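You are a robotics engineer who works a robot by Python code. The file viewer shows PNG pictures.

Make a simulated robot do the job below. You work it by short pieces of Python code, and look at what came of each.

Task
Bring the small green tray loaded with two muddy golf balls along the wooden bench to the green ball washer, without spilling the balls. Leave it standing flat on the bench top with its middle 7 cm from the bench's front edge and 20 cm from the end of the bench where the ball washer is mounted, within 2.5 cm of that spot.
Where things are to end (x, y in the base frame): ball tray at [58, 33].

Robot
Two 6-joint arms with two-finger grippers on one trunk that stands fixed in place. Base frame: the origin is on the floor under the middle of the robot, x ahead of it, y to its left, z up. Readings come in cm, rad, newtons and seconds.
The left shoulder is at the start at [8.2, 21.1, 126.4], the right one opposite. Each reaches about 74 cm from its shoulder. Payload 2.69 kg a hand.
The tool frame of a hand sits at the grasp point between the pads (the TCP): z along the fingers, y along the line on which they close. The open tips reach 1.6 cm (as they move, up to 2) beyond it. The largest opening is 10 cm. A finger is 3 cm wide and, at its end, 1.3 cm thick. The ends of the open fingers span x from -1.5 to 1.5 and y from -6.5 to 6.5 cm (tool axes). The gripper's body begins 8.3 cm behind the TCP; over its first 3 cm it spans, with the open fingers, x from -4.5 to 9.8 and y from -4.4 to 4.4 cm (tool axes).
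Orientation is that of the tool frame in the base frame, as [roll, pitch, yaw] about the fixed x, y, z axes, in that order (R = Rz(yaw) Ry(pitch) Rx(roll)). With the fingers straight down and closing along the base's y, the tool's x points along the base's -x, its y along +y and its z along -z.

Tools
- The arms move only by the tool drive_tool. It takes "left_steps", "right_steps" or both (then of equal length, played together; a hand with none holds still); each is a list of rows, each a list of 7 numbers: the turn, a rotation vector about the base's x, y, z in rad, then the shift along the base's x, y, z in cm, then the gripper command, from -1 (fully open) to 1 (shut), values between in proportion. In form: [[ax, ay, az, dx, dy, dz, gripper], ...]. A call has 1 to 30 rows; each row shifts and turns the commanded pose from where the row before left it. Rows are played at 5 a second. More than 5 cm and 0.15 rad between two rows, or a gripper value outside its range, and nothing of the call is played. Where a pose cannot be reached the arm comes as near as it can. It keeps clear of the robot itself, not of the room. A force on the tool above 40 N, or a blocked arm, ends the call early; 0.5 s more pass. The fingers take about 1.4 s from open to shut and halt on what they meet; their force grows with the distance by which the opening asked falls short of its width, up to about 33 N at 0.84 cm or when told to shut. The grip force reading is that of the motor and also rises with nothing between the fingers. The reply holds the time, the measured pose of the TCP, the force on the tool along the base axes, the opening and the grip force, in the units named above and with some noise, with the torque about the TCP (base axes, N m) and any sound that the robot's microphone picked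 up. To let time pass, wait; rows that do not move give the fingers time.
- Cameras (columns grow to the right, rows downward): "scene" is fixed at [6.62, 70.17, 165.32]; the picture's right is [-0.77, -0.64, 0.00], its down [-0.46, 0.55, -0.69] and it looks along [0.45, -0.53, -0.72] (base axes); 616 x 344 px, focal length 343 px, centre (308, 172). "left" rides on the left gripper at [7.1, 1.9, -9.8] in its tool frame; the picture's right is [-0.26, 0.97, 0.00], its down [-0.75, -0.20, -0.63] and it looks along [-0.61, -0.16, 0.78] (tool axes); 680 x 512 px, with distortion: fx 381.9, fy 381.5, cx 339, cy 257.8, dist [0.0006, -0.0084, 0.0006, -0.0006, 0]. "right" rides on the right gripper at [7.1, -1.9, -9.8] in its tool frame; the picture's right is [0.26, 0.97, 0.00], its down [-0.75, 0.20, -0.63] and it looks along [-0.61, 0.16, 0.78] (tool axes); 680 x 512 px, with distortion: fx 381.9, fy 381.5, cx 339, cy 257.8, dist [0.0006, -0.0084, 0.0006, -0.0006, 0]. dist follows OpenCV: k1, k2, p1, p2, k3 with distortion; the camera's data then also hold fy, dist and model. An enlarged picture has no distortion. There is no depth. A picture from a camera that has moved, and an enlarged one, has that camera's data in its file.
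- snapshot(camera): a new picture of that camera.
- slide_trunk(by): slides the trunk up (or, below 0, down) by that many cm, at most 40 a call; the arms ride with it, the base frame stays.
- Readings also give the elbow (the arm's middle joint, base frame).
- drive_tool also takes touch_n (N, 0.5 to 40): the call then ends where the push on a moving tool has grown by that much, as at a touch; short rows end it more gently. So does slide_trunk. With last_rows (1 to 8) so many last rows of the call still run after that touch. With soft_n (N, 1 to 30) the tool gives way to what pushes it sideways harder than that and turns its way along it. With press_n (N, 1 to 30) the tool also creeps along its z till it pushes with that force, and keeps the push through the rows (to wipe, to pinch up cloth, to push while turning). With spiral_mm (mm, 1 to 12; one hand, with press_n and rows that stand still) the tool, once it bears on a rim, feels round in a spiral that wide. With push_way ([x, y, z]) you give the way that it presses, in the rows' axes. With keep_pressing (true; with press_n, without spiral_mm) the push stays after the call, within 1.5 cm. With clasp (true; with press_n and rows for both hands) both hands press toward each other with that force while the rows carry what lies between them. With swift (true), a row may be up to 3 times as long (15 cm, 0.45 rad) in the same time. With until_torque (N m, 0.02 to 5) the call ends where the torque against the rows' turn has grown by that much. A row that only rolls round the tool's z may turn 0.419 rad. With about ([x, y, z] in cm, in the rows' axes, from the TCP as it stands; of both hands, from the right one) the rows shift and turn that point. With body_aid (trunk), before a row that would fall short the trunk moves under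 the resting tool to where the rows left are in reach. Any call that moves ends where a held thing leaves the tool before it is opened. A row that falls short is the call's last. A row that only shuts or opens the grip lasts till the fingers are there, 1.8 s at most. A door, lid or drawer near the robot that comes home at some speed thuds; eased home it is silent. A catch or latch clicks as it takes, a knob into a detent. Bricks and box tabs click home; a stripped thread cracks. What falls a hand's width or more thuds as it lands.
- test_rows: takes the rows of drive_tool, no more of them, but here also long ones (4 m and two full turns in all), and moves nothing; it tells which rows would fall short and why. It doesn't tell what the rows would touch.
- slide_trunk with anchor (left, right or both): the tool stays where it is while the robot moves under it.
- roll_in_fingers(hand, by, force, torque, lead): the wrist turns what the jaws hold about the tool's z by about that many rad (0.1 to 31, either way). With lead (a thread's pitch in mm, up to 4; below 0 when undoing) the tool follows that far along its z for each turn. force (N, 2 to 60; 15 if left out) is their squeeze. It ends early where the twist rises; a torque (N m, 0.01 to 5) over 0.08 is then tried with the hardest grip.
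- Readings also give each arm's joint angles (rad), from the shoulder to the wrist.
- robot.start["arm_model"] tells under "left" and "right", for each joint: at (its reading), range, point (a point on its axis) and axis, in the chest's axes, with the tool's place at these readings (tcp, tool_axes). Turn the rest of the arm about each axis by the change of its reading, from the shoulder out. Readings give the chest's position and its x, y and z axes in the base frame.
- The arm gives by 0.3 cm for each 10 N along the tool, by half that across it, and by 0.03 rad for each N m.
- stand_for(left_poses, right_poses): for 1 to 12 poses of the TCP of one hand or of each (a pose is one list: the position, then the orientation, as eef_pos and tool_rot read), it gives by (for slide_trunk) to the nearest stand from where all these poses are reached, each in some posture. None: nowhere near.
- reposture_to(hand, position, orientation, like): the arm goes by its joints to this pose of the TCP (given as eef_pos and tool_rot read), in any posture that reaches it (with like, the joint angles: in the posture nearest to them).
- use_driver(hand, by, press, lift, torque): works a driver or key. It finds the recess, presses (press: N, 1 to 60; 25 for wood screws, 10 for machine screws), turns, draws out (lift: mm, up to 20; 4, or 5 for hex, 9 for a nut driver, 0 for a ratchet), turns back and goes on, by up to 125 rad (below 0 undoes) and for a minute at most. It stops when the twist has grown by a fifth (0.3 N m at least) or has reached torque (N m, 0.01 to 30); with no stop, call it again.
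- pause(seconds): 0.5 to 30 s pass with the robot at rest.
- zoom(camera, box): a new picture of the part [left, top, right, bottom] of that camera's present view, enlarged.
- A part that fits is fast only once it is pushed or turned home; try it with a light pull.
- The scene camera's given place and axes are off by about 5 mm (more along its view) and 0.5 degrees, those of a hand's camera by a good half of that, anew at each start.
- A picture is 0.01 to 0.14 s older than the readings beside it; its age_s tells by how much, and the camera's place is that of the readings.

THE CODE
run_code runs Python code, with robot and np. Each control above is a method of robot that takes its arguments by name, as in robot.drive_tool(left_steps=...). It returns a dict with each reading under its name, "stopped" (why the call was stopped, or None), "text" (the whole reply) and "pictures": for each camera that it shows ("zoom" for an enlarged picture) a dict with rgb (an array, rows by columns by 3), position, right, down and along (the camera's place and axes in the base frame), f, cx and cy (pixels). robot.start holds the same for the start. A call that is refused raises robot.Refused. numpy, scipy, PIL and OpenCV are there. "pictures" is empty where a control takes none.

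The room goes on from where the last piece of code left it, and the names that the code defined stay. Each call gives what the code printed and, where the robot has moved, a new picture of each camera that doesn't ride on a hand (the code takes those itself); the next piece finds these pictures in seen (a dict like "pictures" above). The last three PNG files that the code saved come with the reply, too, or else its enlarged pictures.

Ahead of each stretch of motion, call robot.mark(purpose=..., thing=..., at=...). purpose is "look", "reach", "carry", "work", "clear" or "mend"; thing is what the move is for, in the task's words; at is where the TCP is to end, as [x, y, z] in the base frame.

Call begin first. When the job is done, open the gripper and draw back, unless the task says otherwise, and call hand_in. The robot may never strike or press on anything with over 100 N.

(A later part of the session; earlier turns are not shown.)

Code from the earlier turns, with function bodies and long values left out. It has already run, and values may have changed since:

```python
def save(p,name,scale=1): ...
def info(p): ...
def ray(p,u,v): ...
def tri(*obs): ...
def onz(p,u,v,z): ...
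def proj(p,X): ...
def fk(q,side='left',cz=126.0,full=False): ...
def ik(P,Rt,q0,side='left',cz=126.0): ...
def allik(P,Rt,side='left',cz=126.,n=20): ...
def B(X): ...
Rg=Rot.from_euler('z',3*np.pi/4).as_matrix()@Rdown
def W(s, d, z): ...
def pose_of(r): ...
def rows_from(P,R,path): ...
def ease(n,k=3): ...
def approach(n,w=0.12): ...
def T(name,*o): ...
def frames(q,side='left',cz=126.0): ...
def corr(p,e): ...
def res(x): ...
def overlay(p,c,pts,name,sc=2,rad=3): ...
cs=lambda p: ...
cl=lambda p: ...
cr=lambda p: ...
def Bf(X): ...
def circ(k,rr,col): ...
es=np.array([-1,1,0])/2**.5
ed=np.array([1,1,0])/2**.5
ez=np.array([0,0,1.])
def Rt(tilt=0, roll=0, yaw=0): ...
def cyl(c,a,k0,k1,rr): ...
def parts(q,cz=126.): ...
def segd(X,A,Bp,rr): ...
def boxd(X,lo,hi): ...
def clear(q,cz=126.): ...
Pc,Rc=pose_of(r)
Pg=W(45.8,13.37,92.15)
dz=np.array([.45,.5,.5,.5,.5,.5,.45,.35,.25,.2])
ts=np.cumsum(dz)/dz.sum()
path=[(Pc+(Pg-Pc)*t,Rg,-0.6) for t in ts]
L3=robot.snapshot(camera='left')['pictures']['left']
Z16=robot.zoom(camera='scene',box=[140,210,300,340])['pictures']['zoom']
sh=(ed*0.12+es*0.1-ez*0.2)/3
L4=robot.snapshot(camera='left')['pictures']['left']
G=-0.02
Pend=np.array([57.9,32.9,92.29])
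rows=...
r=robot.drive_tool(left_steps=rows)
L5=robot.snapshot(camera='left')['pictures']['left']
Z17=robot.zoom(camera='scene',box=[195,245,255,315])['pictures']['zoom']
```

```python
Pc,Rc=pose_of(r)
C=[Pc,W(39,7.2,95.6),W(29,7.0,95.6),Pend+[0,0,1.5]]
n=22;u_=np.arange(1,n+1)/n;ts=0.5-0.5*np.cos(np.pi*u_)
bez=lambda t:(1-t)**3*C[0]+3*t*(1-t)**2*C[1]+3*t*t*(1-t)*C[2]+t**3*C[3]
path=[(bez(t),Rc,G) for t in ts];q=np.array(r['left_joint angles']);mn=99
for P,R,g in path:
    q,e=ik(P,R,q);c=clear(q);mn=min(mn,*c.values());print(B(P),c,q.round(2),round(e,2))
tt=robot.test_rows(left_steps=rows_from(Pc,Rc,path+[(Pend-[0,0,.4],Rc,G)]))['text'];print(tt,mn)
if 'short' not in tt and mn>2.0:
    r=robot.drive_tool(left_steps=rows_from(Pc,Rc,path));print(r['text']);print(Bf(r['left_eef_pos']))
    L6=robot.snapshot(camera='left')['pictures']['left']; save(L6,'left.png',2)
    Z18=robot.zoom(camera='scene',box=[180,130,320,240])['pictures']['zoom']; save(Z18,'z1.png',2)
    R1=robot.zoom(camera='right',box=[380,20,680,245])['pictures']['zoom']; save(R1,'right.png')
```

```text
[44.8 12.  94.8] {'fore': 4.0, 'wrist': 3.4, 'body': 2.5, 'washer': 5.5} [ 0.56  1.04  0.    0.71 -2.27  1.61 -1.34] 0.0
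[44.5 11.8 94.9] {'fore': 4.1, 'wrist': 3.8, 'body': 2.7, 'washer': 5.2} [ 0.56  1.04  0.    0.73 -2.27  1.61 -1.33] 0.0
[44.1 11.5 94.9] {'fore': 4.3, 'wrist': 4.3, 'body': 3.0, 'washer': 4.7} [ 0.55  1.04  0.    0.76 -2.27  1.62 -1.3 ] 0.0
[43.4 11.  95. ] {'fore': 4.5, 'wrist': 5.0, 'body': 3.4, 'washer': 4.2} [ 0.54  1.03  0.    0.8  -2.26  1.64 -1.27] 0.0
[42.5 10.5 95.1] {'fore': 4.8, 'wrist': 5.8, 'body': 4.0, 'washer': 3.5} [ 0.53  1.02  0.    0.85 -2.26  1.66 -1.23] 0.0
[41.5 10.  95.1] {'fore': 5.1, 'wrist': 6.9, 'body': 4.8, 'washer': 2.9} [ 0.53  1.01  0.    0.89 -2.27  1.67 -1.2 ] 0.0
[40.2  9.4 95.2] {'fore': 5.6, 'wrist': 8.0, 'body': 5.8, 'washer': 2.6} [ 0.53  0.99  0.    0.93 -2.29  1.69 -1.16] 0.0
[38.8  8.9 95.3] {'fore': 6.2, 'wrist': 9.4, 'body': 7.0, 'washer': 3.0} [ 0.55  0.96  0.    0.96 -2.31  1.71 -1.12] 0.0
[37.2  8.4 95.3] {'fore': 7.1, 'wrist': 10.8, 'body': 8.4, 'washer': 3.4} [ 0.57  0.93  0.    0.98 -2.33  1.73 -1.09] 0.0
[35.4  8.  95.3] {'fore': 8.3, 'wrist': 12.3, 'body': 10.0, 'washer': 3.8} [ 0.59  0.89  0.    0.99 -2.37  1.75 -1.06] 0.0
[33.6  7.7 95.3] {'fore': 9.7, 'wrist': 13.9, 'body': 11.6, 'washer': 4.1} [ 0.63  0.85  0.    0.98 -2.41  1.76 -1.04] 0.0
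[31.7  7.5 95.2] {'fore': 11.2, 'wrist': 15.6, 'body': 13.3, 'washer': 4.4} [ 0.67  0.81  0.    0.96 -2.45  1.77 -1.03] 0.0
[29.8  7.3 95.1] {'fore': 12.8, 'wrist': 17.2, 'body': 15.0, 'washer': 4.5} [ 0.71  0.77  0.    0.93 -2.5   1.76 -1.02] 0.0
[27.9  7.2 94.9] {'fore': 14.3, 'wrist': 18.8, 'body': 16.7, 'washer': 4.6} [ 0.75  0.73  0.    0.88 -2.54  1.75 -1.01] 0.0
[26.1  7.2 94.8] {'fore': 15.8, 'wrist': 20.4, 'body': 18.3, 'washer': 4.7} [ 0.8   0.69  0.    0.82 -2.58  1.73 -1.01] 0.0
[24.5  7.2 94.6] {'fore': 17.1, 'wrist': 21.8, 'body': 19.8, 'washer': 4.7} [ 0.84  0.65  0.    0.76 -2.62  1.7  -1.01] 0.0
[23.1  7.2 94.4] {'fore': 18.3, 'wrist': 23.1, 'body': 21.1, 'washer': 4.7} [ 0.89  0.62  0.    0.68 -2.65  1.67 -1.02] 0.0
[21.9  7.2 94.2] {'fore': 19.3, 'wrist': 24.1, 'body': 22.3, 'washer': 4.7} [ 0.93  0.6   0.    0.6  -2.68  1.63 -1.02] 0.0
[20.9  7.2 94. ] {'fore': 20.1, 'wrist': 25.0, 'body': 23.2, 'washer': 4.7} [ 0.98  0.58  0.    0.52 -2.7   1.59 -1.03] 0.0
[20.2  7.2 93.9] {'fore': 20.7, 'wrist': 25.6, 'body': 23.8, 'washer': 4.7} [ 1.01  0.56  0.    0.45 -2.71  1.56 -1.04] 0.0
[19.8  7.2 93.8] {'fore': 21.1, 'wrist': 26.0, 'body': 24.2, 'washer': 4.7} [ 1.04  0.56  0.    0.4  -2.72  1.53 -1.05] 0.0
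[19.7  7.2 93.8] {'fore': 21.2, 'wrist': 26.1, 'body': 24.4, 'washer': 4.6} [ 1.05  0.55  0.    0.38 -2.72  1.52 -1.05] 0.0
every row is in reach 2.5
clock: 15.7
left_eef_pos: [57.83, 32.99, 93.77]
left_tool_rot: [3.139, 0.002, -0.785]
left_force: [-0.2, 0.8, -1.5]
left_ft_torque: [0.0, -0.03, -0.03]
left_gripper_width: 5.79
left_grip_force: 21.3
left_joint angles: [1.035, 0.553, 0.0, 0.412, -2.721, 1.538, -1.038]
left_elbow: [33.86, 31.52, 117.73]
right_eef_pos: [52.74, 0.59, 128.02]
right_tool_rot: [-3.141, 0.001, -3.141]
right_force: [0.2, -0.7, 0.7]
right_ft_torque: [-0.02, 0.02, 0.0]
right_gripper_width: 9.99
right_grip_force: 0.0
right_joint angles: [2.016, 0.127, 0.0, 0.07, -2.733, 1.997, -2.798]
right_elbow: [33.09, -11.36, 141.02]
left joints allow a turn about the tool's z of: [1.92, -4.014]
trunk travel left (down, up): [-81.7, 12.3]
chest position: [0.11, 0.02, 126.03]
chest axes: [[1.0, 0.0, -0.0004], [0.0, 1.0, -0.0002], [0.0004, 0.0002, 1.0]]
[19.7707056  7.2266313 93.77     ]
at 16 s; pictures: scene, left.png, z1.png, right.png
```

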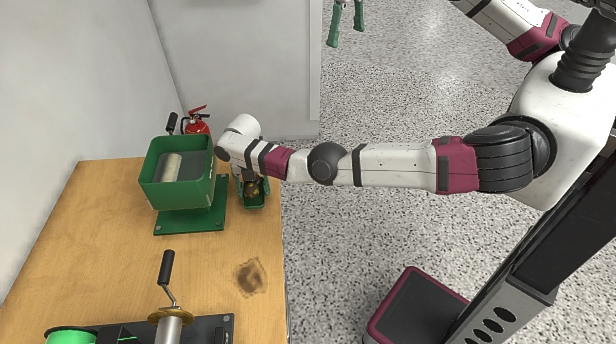

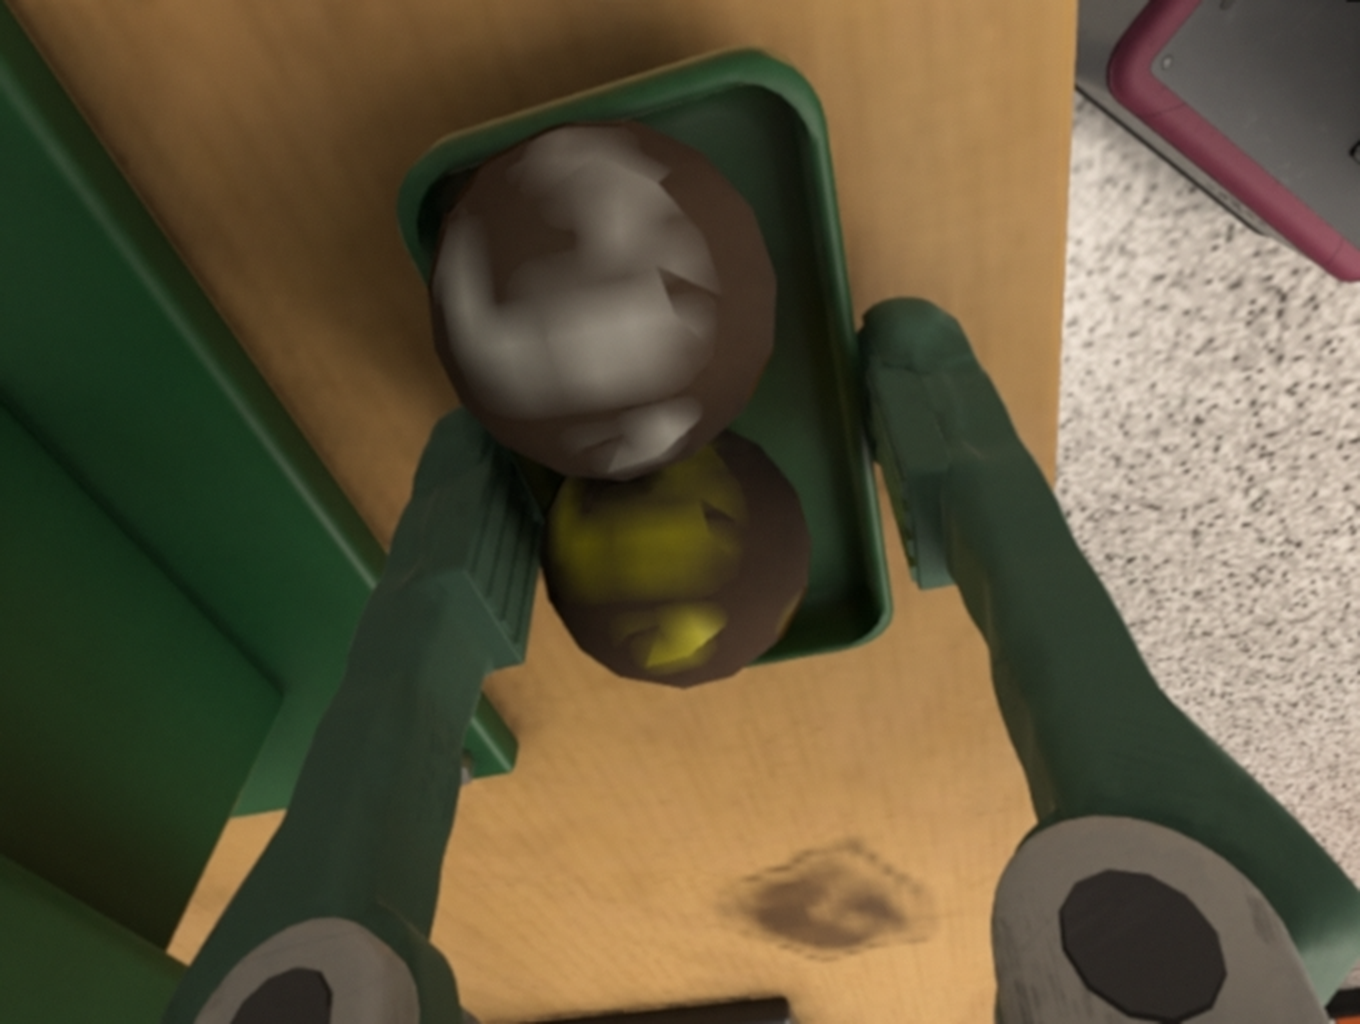

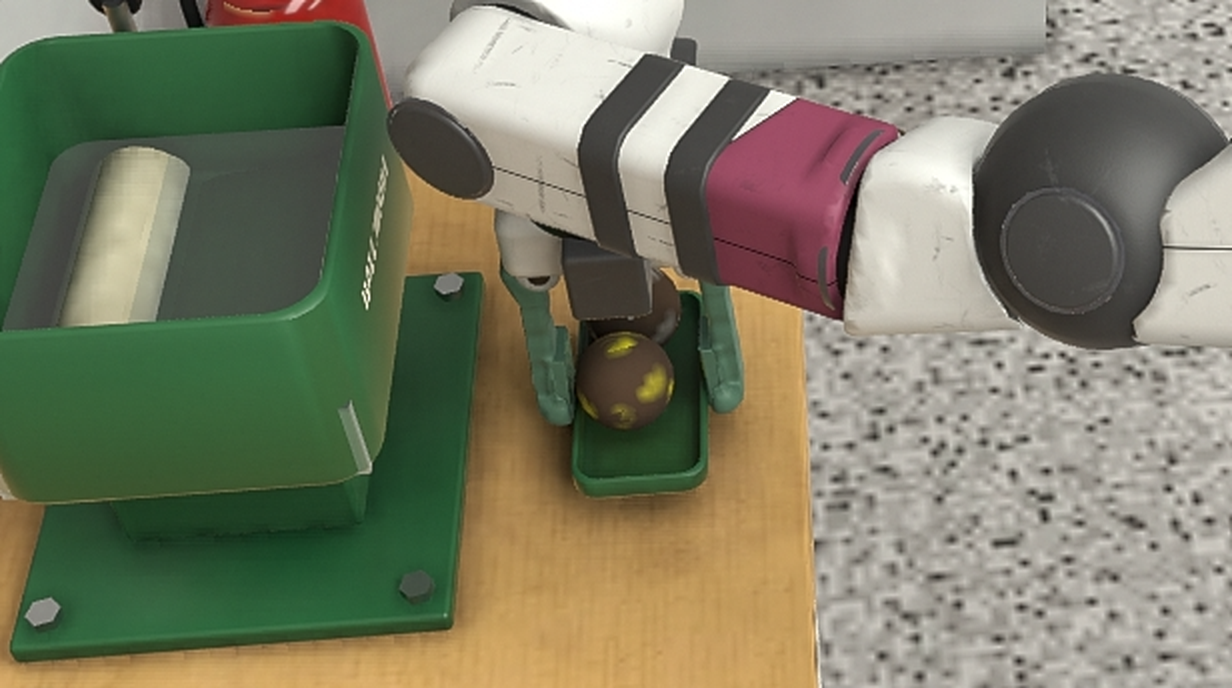

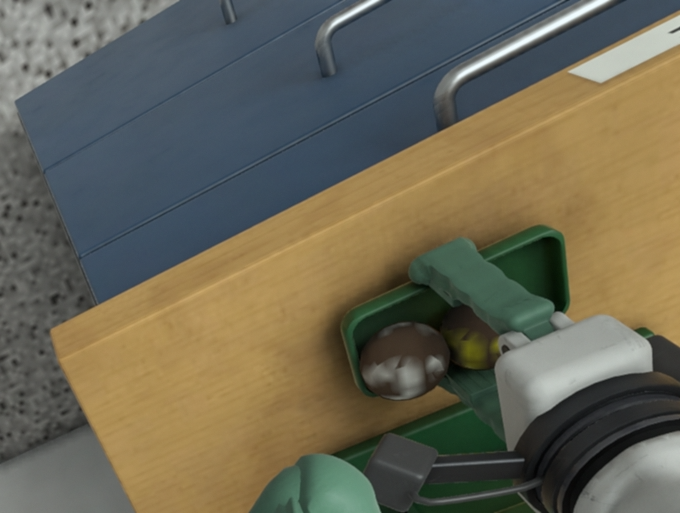

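```python
print('front edge',Bf(onz(cl(L6),1077/2,30/2,90)).round(2),Bf(onz(cl(L6),1056/2,470/2,90)).round(2))
rows=[[0,0,0,0,0,-d,G] for d in (.3,.35,.3,.2,.15,.12,.1,.1,.1,.1,.1)]
r=robot.drive_tool(left_steps=rows,touch_n=2.5);print(r['text']);print(Bf(r['left_eef_pos']))
L7=robot.snapshot(camera='left')['pictures']['left']; save(L7,'left.png')
Z18=robot.zoom(camera='scene',box=[220,165,290,220])['pictures']['zoom']; save(Z18,'z1.png',2)
```

```text
front edge [ 1.599e+01 -7.000e-02  9.000e+01] [ 2.456e+01 -8.000e-02  9.000e+01]
clock: 18.1
left_eef_pos: [57.83, 32.85, 92.22]
left_tool_rot: [3.139, 0.002, -0.785]
left_force: [0.5, 0.2, -2.1]
left_ft_torque: [0.03, -0.01, 0.03]
left_gripper_width: 5.79
left_grip_force: 21.9
left_joint angles: [1.068, 0.541, 0.0, 0.279, -2.73, 1.442, -1.07]
left_elbow: [34.48, 30.83, 118.45]
right_eef_pos: [52.75, 0.59, 128.01]
right_tool_rot: [-3.141, -0.001, -3.141]
right_force: [-0.7, 1.1, 0.5]
right_ft_torque: [0.0, 0.01, 0.0]
right_gripper_width: 9.99
right_grip_force: 0.1
right_joint angles: [2.016, 0.127, 0.0, 0.068, -2.733, 1.997, -2.798]
right_elbow: [33.09, -11.36, 141.02]
left joints allow a turn about the tool's z of: [1.92, -4.014]
trunk travel left (down, up): [-81.7, 12.3]
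chest position: [0.12, 0.03, 126.03]
chest axes: [[1.0, 0.0, -0.0005], [0.0, 1.0, -0.0003], [0.0005, 0.0003, 1.0]]
stopped in row 10 (left hand): the force on the tool changed by as much as was asked; the commanded pose now lies on the row's line, as far along as the tool got
[19.67171065  7.12763635 92.22      ]
at 18 s; pictures: scene, left.png, z1.png
```

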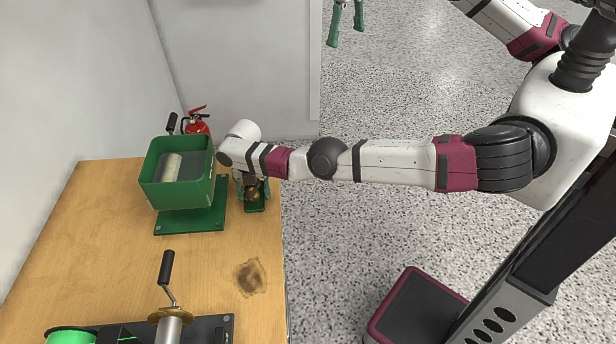

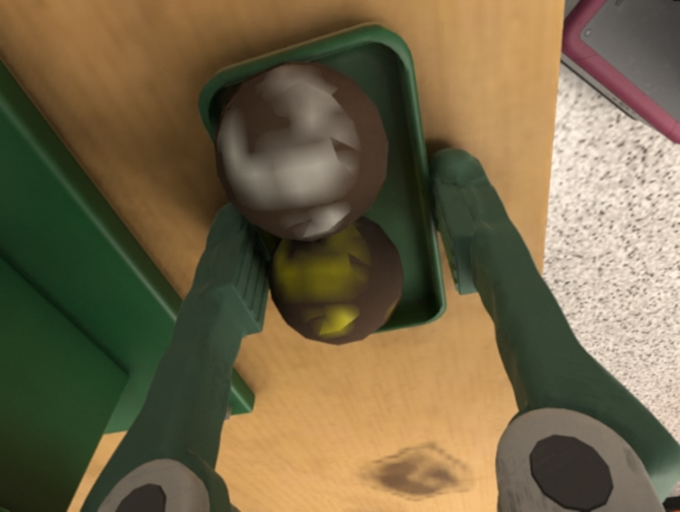

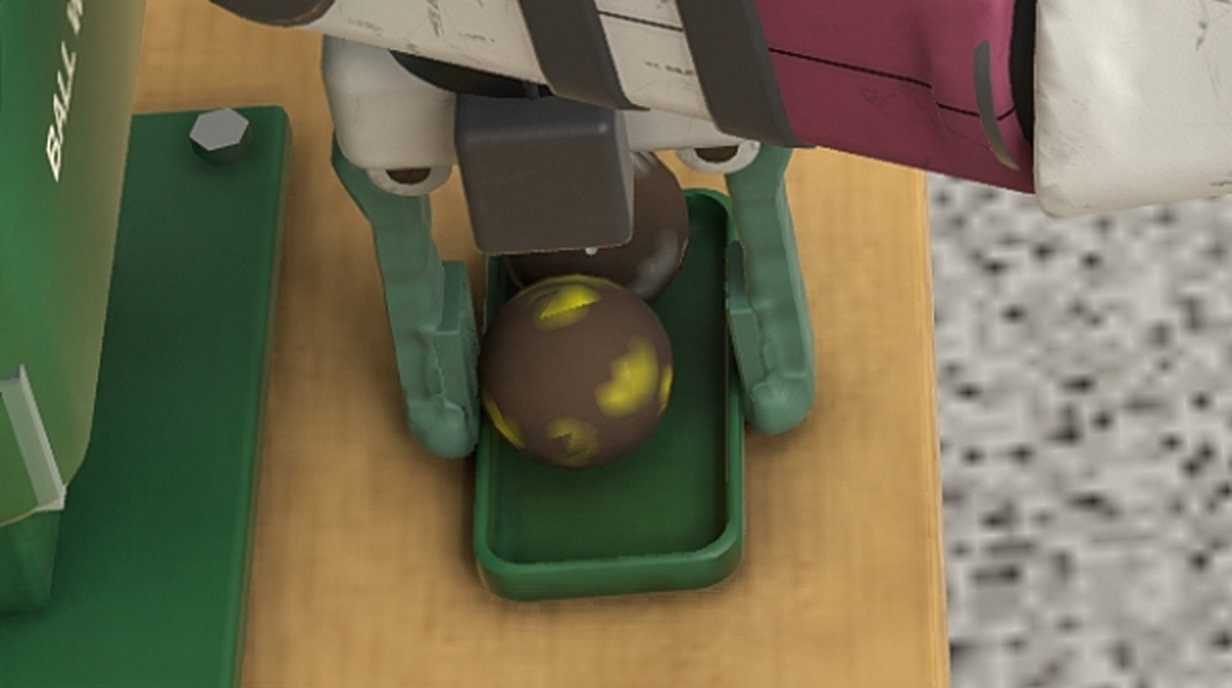

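```python
Pc,Rc=pose_of(r);Pup=W(19.5,5.6,105)
ts=ease(9,2)
path=[(Pc,Rc,g) for g in (-0.17,-0.35,-0.6)]+[(Pc+(Pup-Pc)*np.array([t**3,t**3,t]),Rc,-0.6-0.4*min(1,t*1.5)) for t in ts]
q=np.array(r['left_joint angles']);mn=99
for P,R,g in path[2:]:
    q,e=ik(P,R,q);c=clear(q);mn=min(mn,*c.values());print(B(P),c['washer'],q.round(2),round(e,2))
rows=rows_from(Pc,Rc,path)
for k in range(3): rows[k][:6]=[0]*6
tt=robot.test_rows(left_steps=rows)['text'];print(tt,mn)
if 'short' not in tt and mn>2:
    robot.mark(purpose='clear',thing='small green tray with two muddy golf balls',at=[float(v) for v in Pup.round(1)])
    r=robot.drive_tool(left_steps=rows);print(r['text'])
    L8=robot.snapshot(camera='left')['pictures']['left']; save(L8,'left.png',2)
    Z19=robot.zoom(camera='scene',box=[190,140,320,220])['pictures']['zoom']; save(Z19,'z1.png',2)
    R2=robot.zoom(camera='right',box=[380,20,680,245])['pictures']['zoom']; save(R2,'right.png',2)
```

```text
[19.7  7.1 92.2] 4.0 [ 1.07  0.54  0.    0.26 -2.73  1.43 -1.08] 0.0
[19.7  7.1 92.8] 4.2 [ 1.06  0.55  0.    0.33 -2.73  1.48 -1.06] 0.0
[19.7  7.1 94. ] 4.7 [ 1.04  0.56  0.    0.41 -2.72  1.54 -1.04] 0.0
[19.7  7.1 95.9] 4.8 [ 1.03  0.57  0.    0.51 -2.71  1.62 -1.02] 0.0
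[19.7  7.  97.7] 4.9 [ 1.03  0.58  0.    0.58 -2.7   1.69 -1.  ] 0.0
[19.6  6.8 99.5] 5.0 [ 1.03  0.6   0.    0.64 -2.69  1.76 -0.98] 0.0
[ 19.6   6.6 101.3] 5.3 [ 1.04  0.61  0.    0.7  -2.68  1.82 -0.96] 0.0
[ 19.6   6.2 103.2] 6.1 [ 1.05  0.62  0.    0.75 -2.67  1.88 -0.94] 0.0
[ 19.5   5.8 104.4] 7.0 [ 1.05  0.63  0.    0.79 -2.66  1.93 -0.92] 0.0
[ 19.5   5.6 105. ] 7.5 [ 1.06  0.63  0.    0.81 -2.66  1.95 -0.91] 0.0
every row is in reach 4.0
clock: 21.8
left_eef_pos: [56.79, 31.81, 105.02]
left_tool_rot: [-3.137, -0.002, -0.786]
left_force: [0.4, -0.2, -0.8]
left_ft_torque: [0.03, 0.0, 0.0]
left_gripper_width: 9.97
left_grip_force: 0.1
left_joint angles: [1.049, 0.635, 0.0, 0.834, -2.653, 1.953, -0.908]
left_elbow: [33.47, 33.5, 118.94]
right_eef_pos: [52.71, 0.56, 128.04]
right_tool_rot: [-3.141, 0.001, -3.141]
right_force: [0.1, 0.3, -0.1]
right_ft_torque: [-0.04, 0.01, -0.03]
right_gripper_width: 9.99
right_grip_force: 0.1
right_joint angles: [2.016, 0.127, 0.0, 0.068, -2.733, 1.997, -2.798]
right_elbow: [33.09, -11.36, 141.02]
left joints allow a turn about the tool's z of: [2.094, -3.84]
trunk travel left (down, up): [-81.7, 12.3]
chest position: [0.08, 0.0, 126.03]
chest axes: [[1.0, 0.0, -0.0002], [0.0, 1.0, -0.0001], [0.0002, 0.0001, 1.0]]
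at 22 s; pictures: scene, left.png, z1.png, right.png
```

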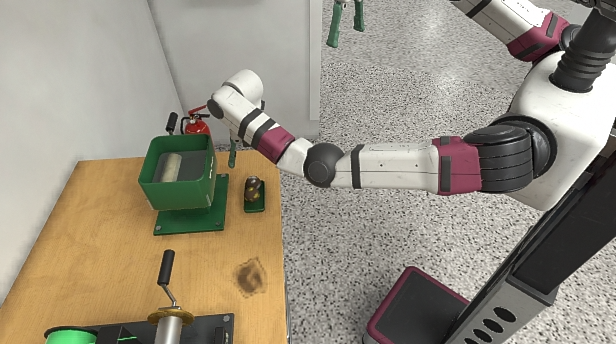

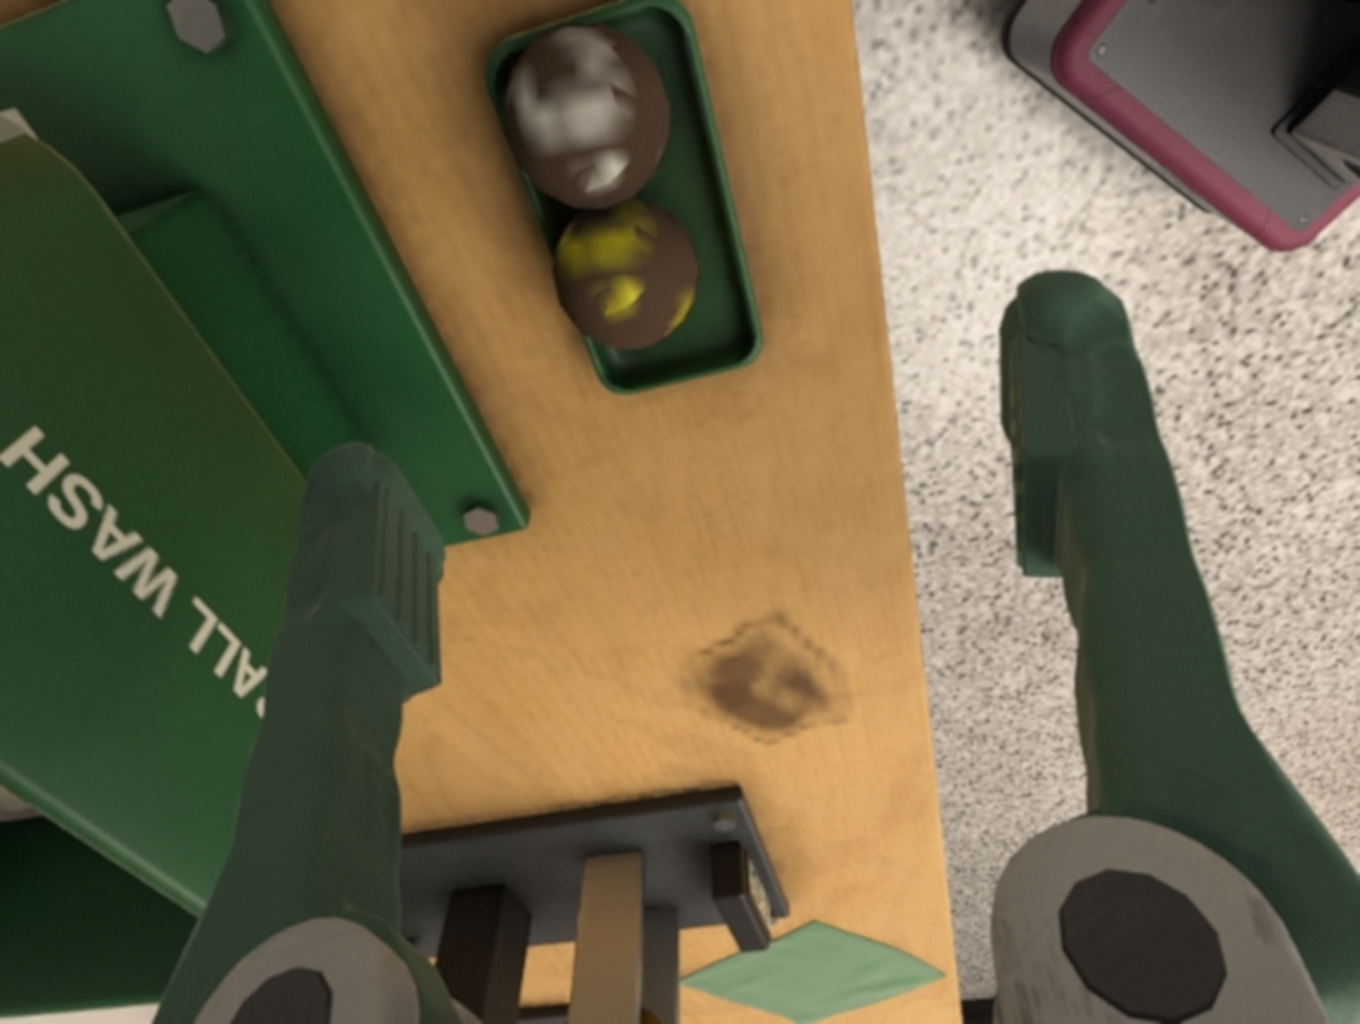

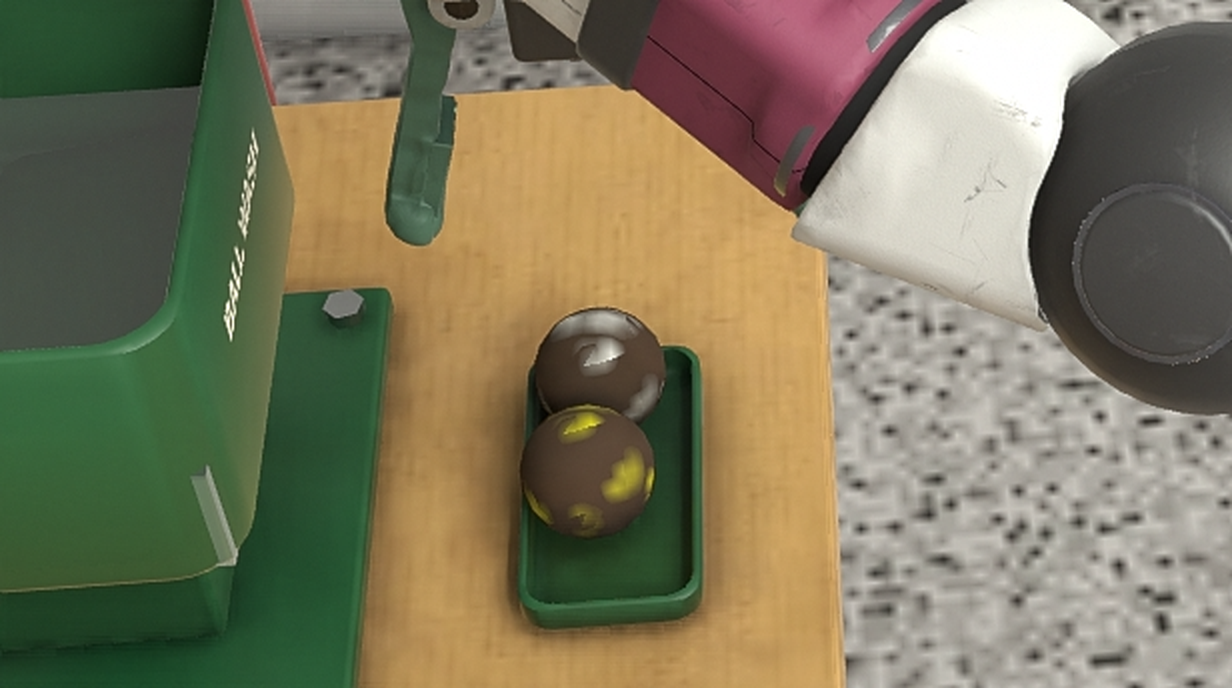

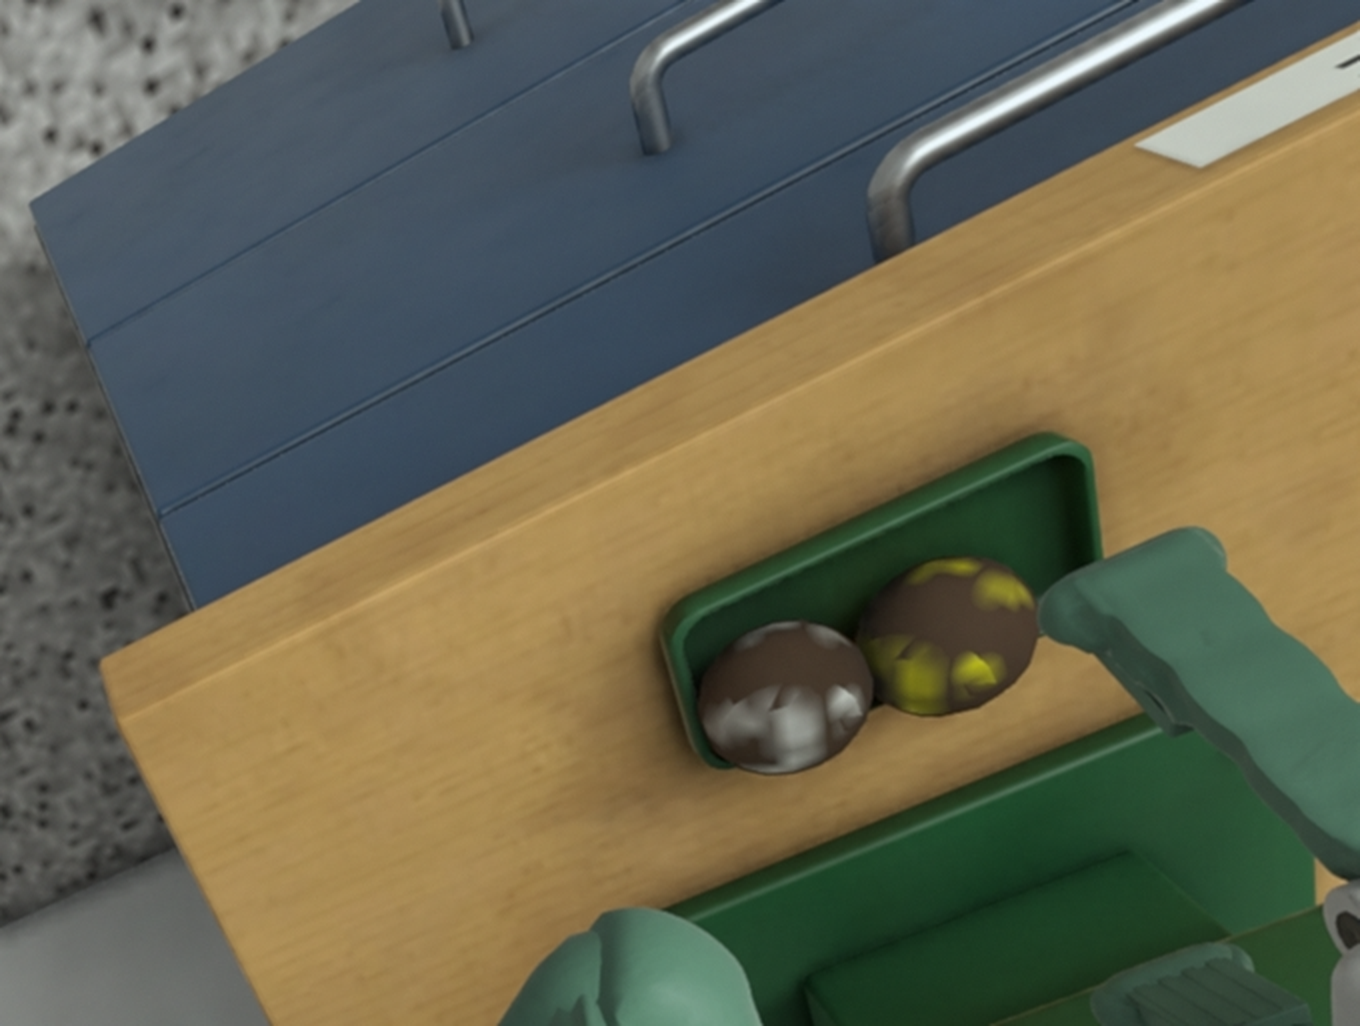

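```python
def mid(p,back,front,e1,e2):
    f=lambda a:Bf(onz(p,a[0]/2,a[1]/2,91.5))
    return (f(e1)[0]+f(e2)[0])/2,(f(back)[1]+f(front)[1])/2
s1,d1=mid(cs(Z19),(519,570),(701,480),(675,347),(610,601))
s2,d2=mid(cl(L8),(592,365),(728,180),(615,7),(690,381))
edge=Bf(onz(cs(Z19),835/2,500/2,90))[1];end=Bf(onz(cs(Z19),550/2,90/2,90))[0]
print('scene',W(s1,d1,90).round(1),'from end',round(s1-end,1),'from front',round(d1-edge,1))
print('hand',W(s2,d2,90).round(1),'from front',round(d2-Bf(onz(cl(L8),874/2,200/2,90))[1],1))
```

```text
scene [57.7 33.1 90. ] from end 20.2 from front 7.1
hand [57.6 33.  90. ] from front 7.2
at 22 s; pictures: none, as the robot has not moved
```

Request:
hand_in()

```text
Handed in.
```

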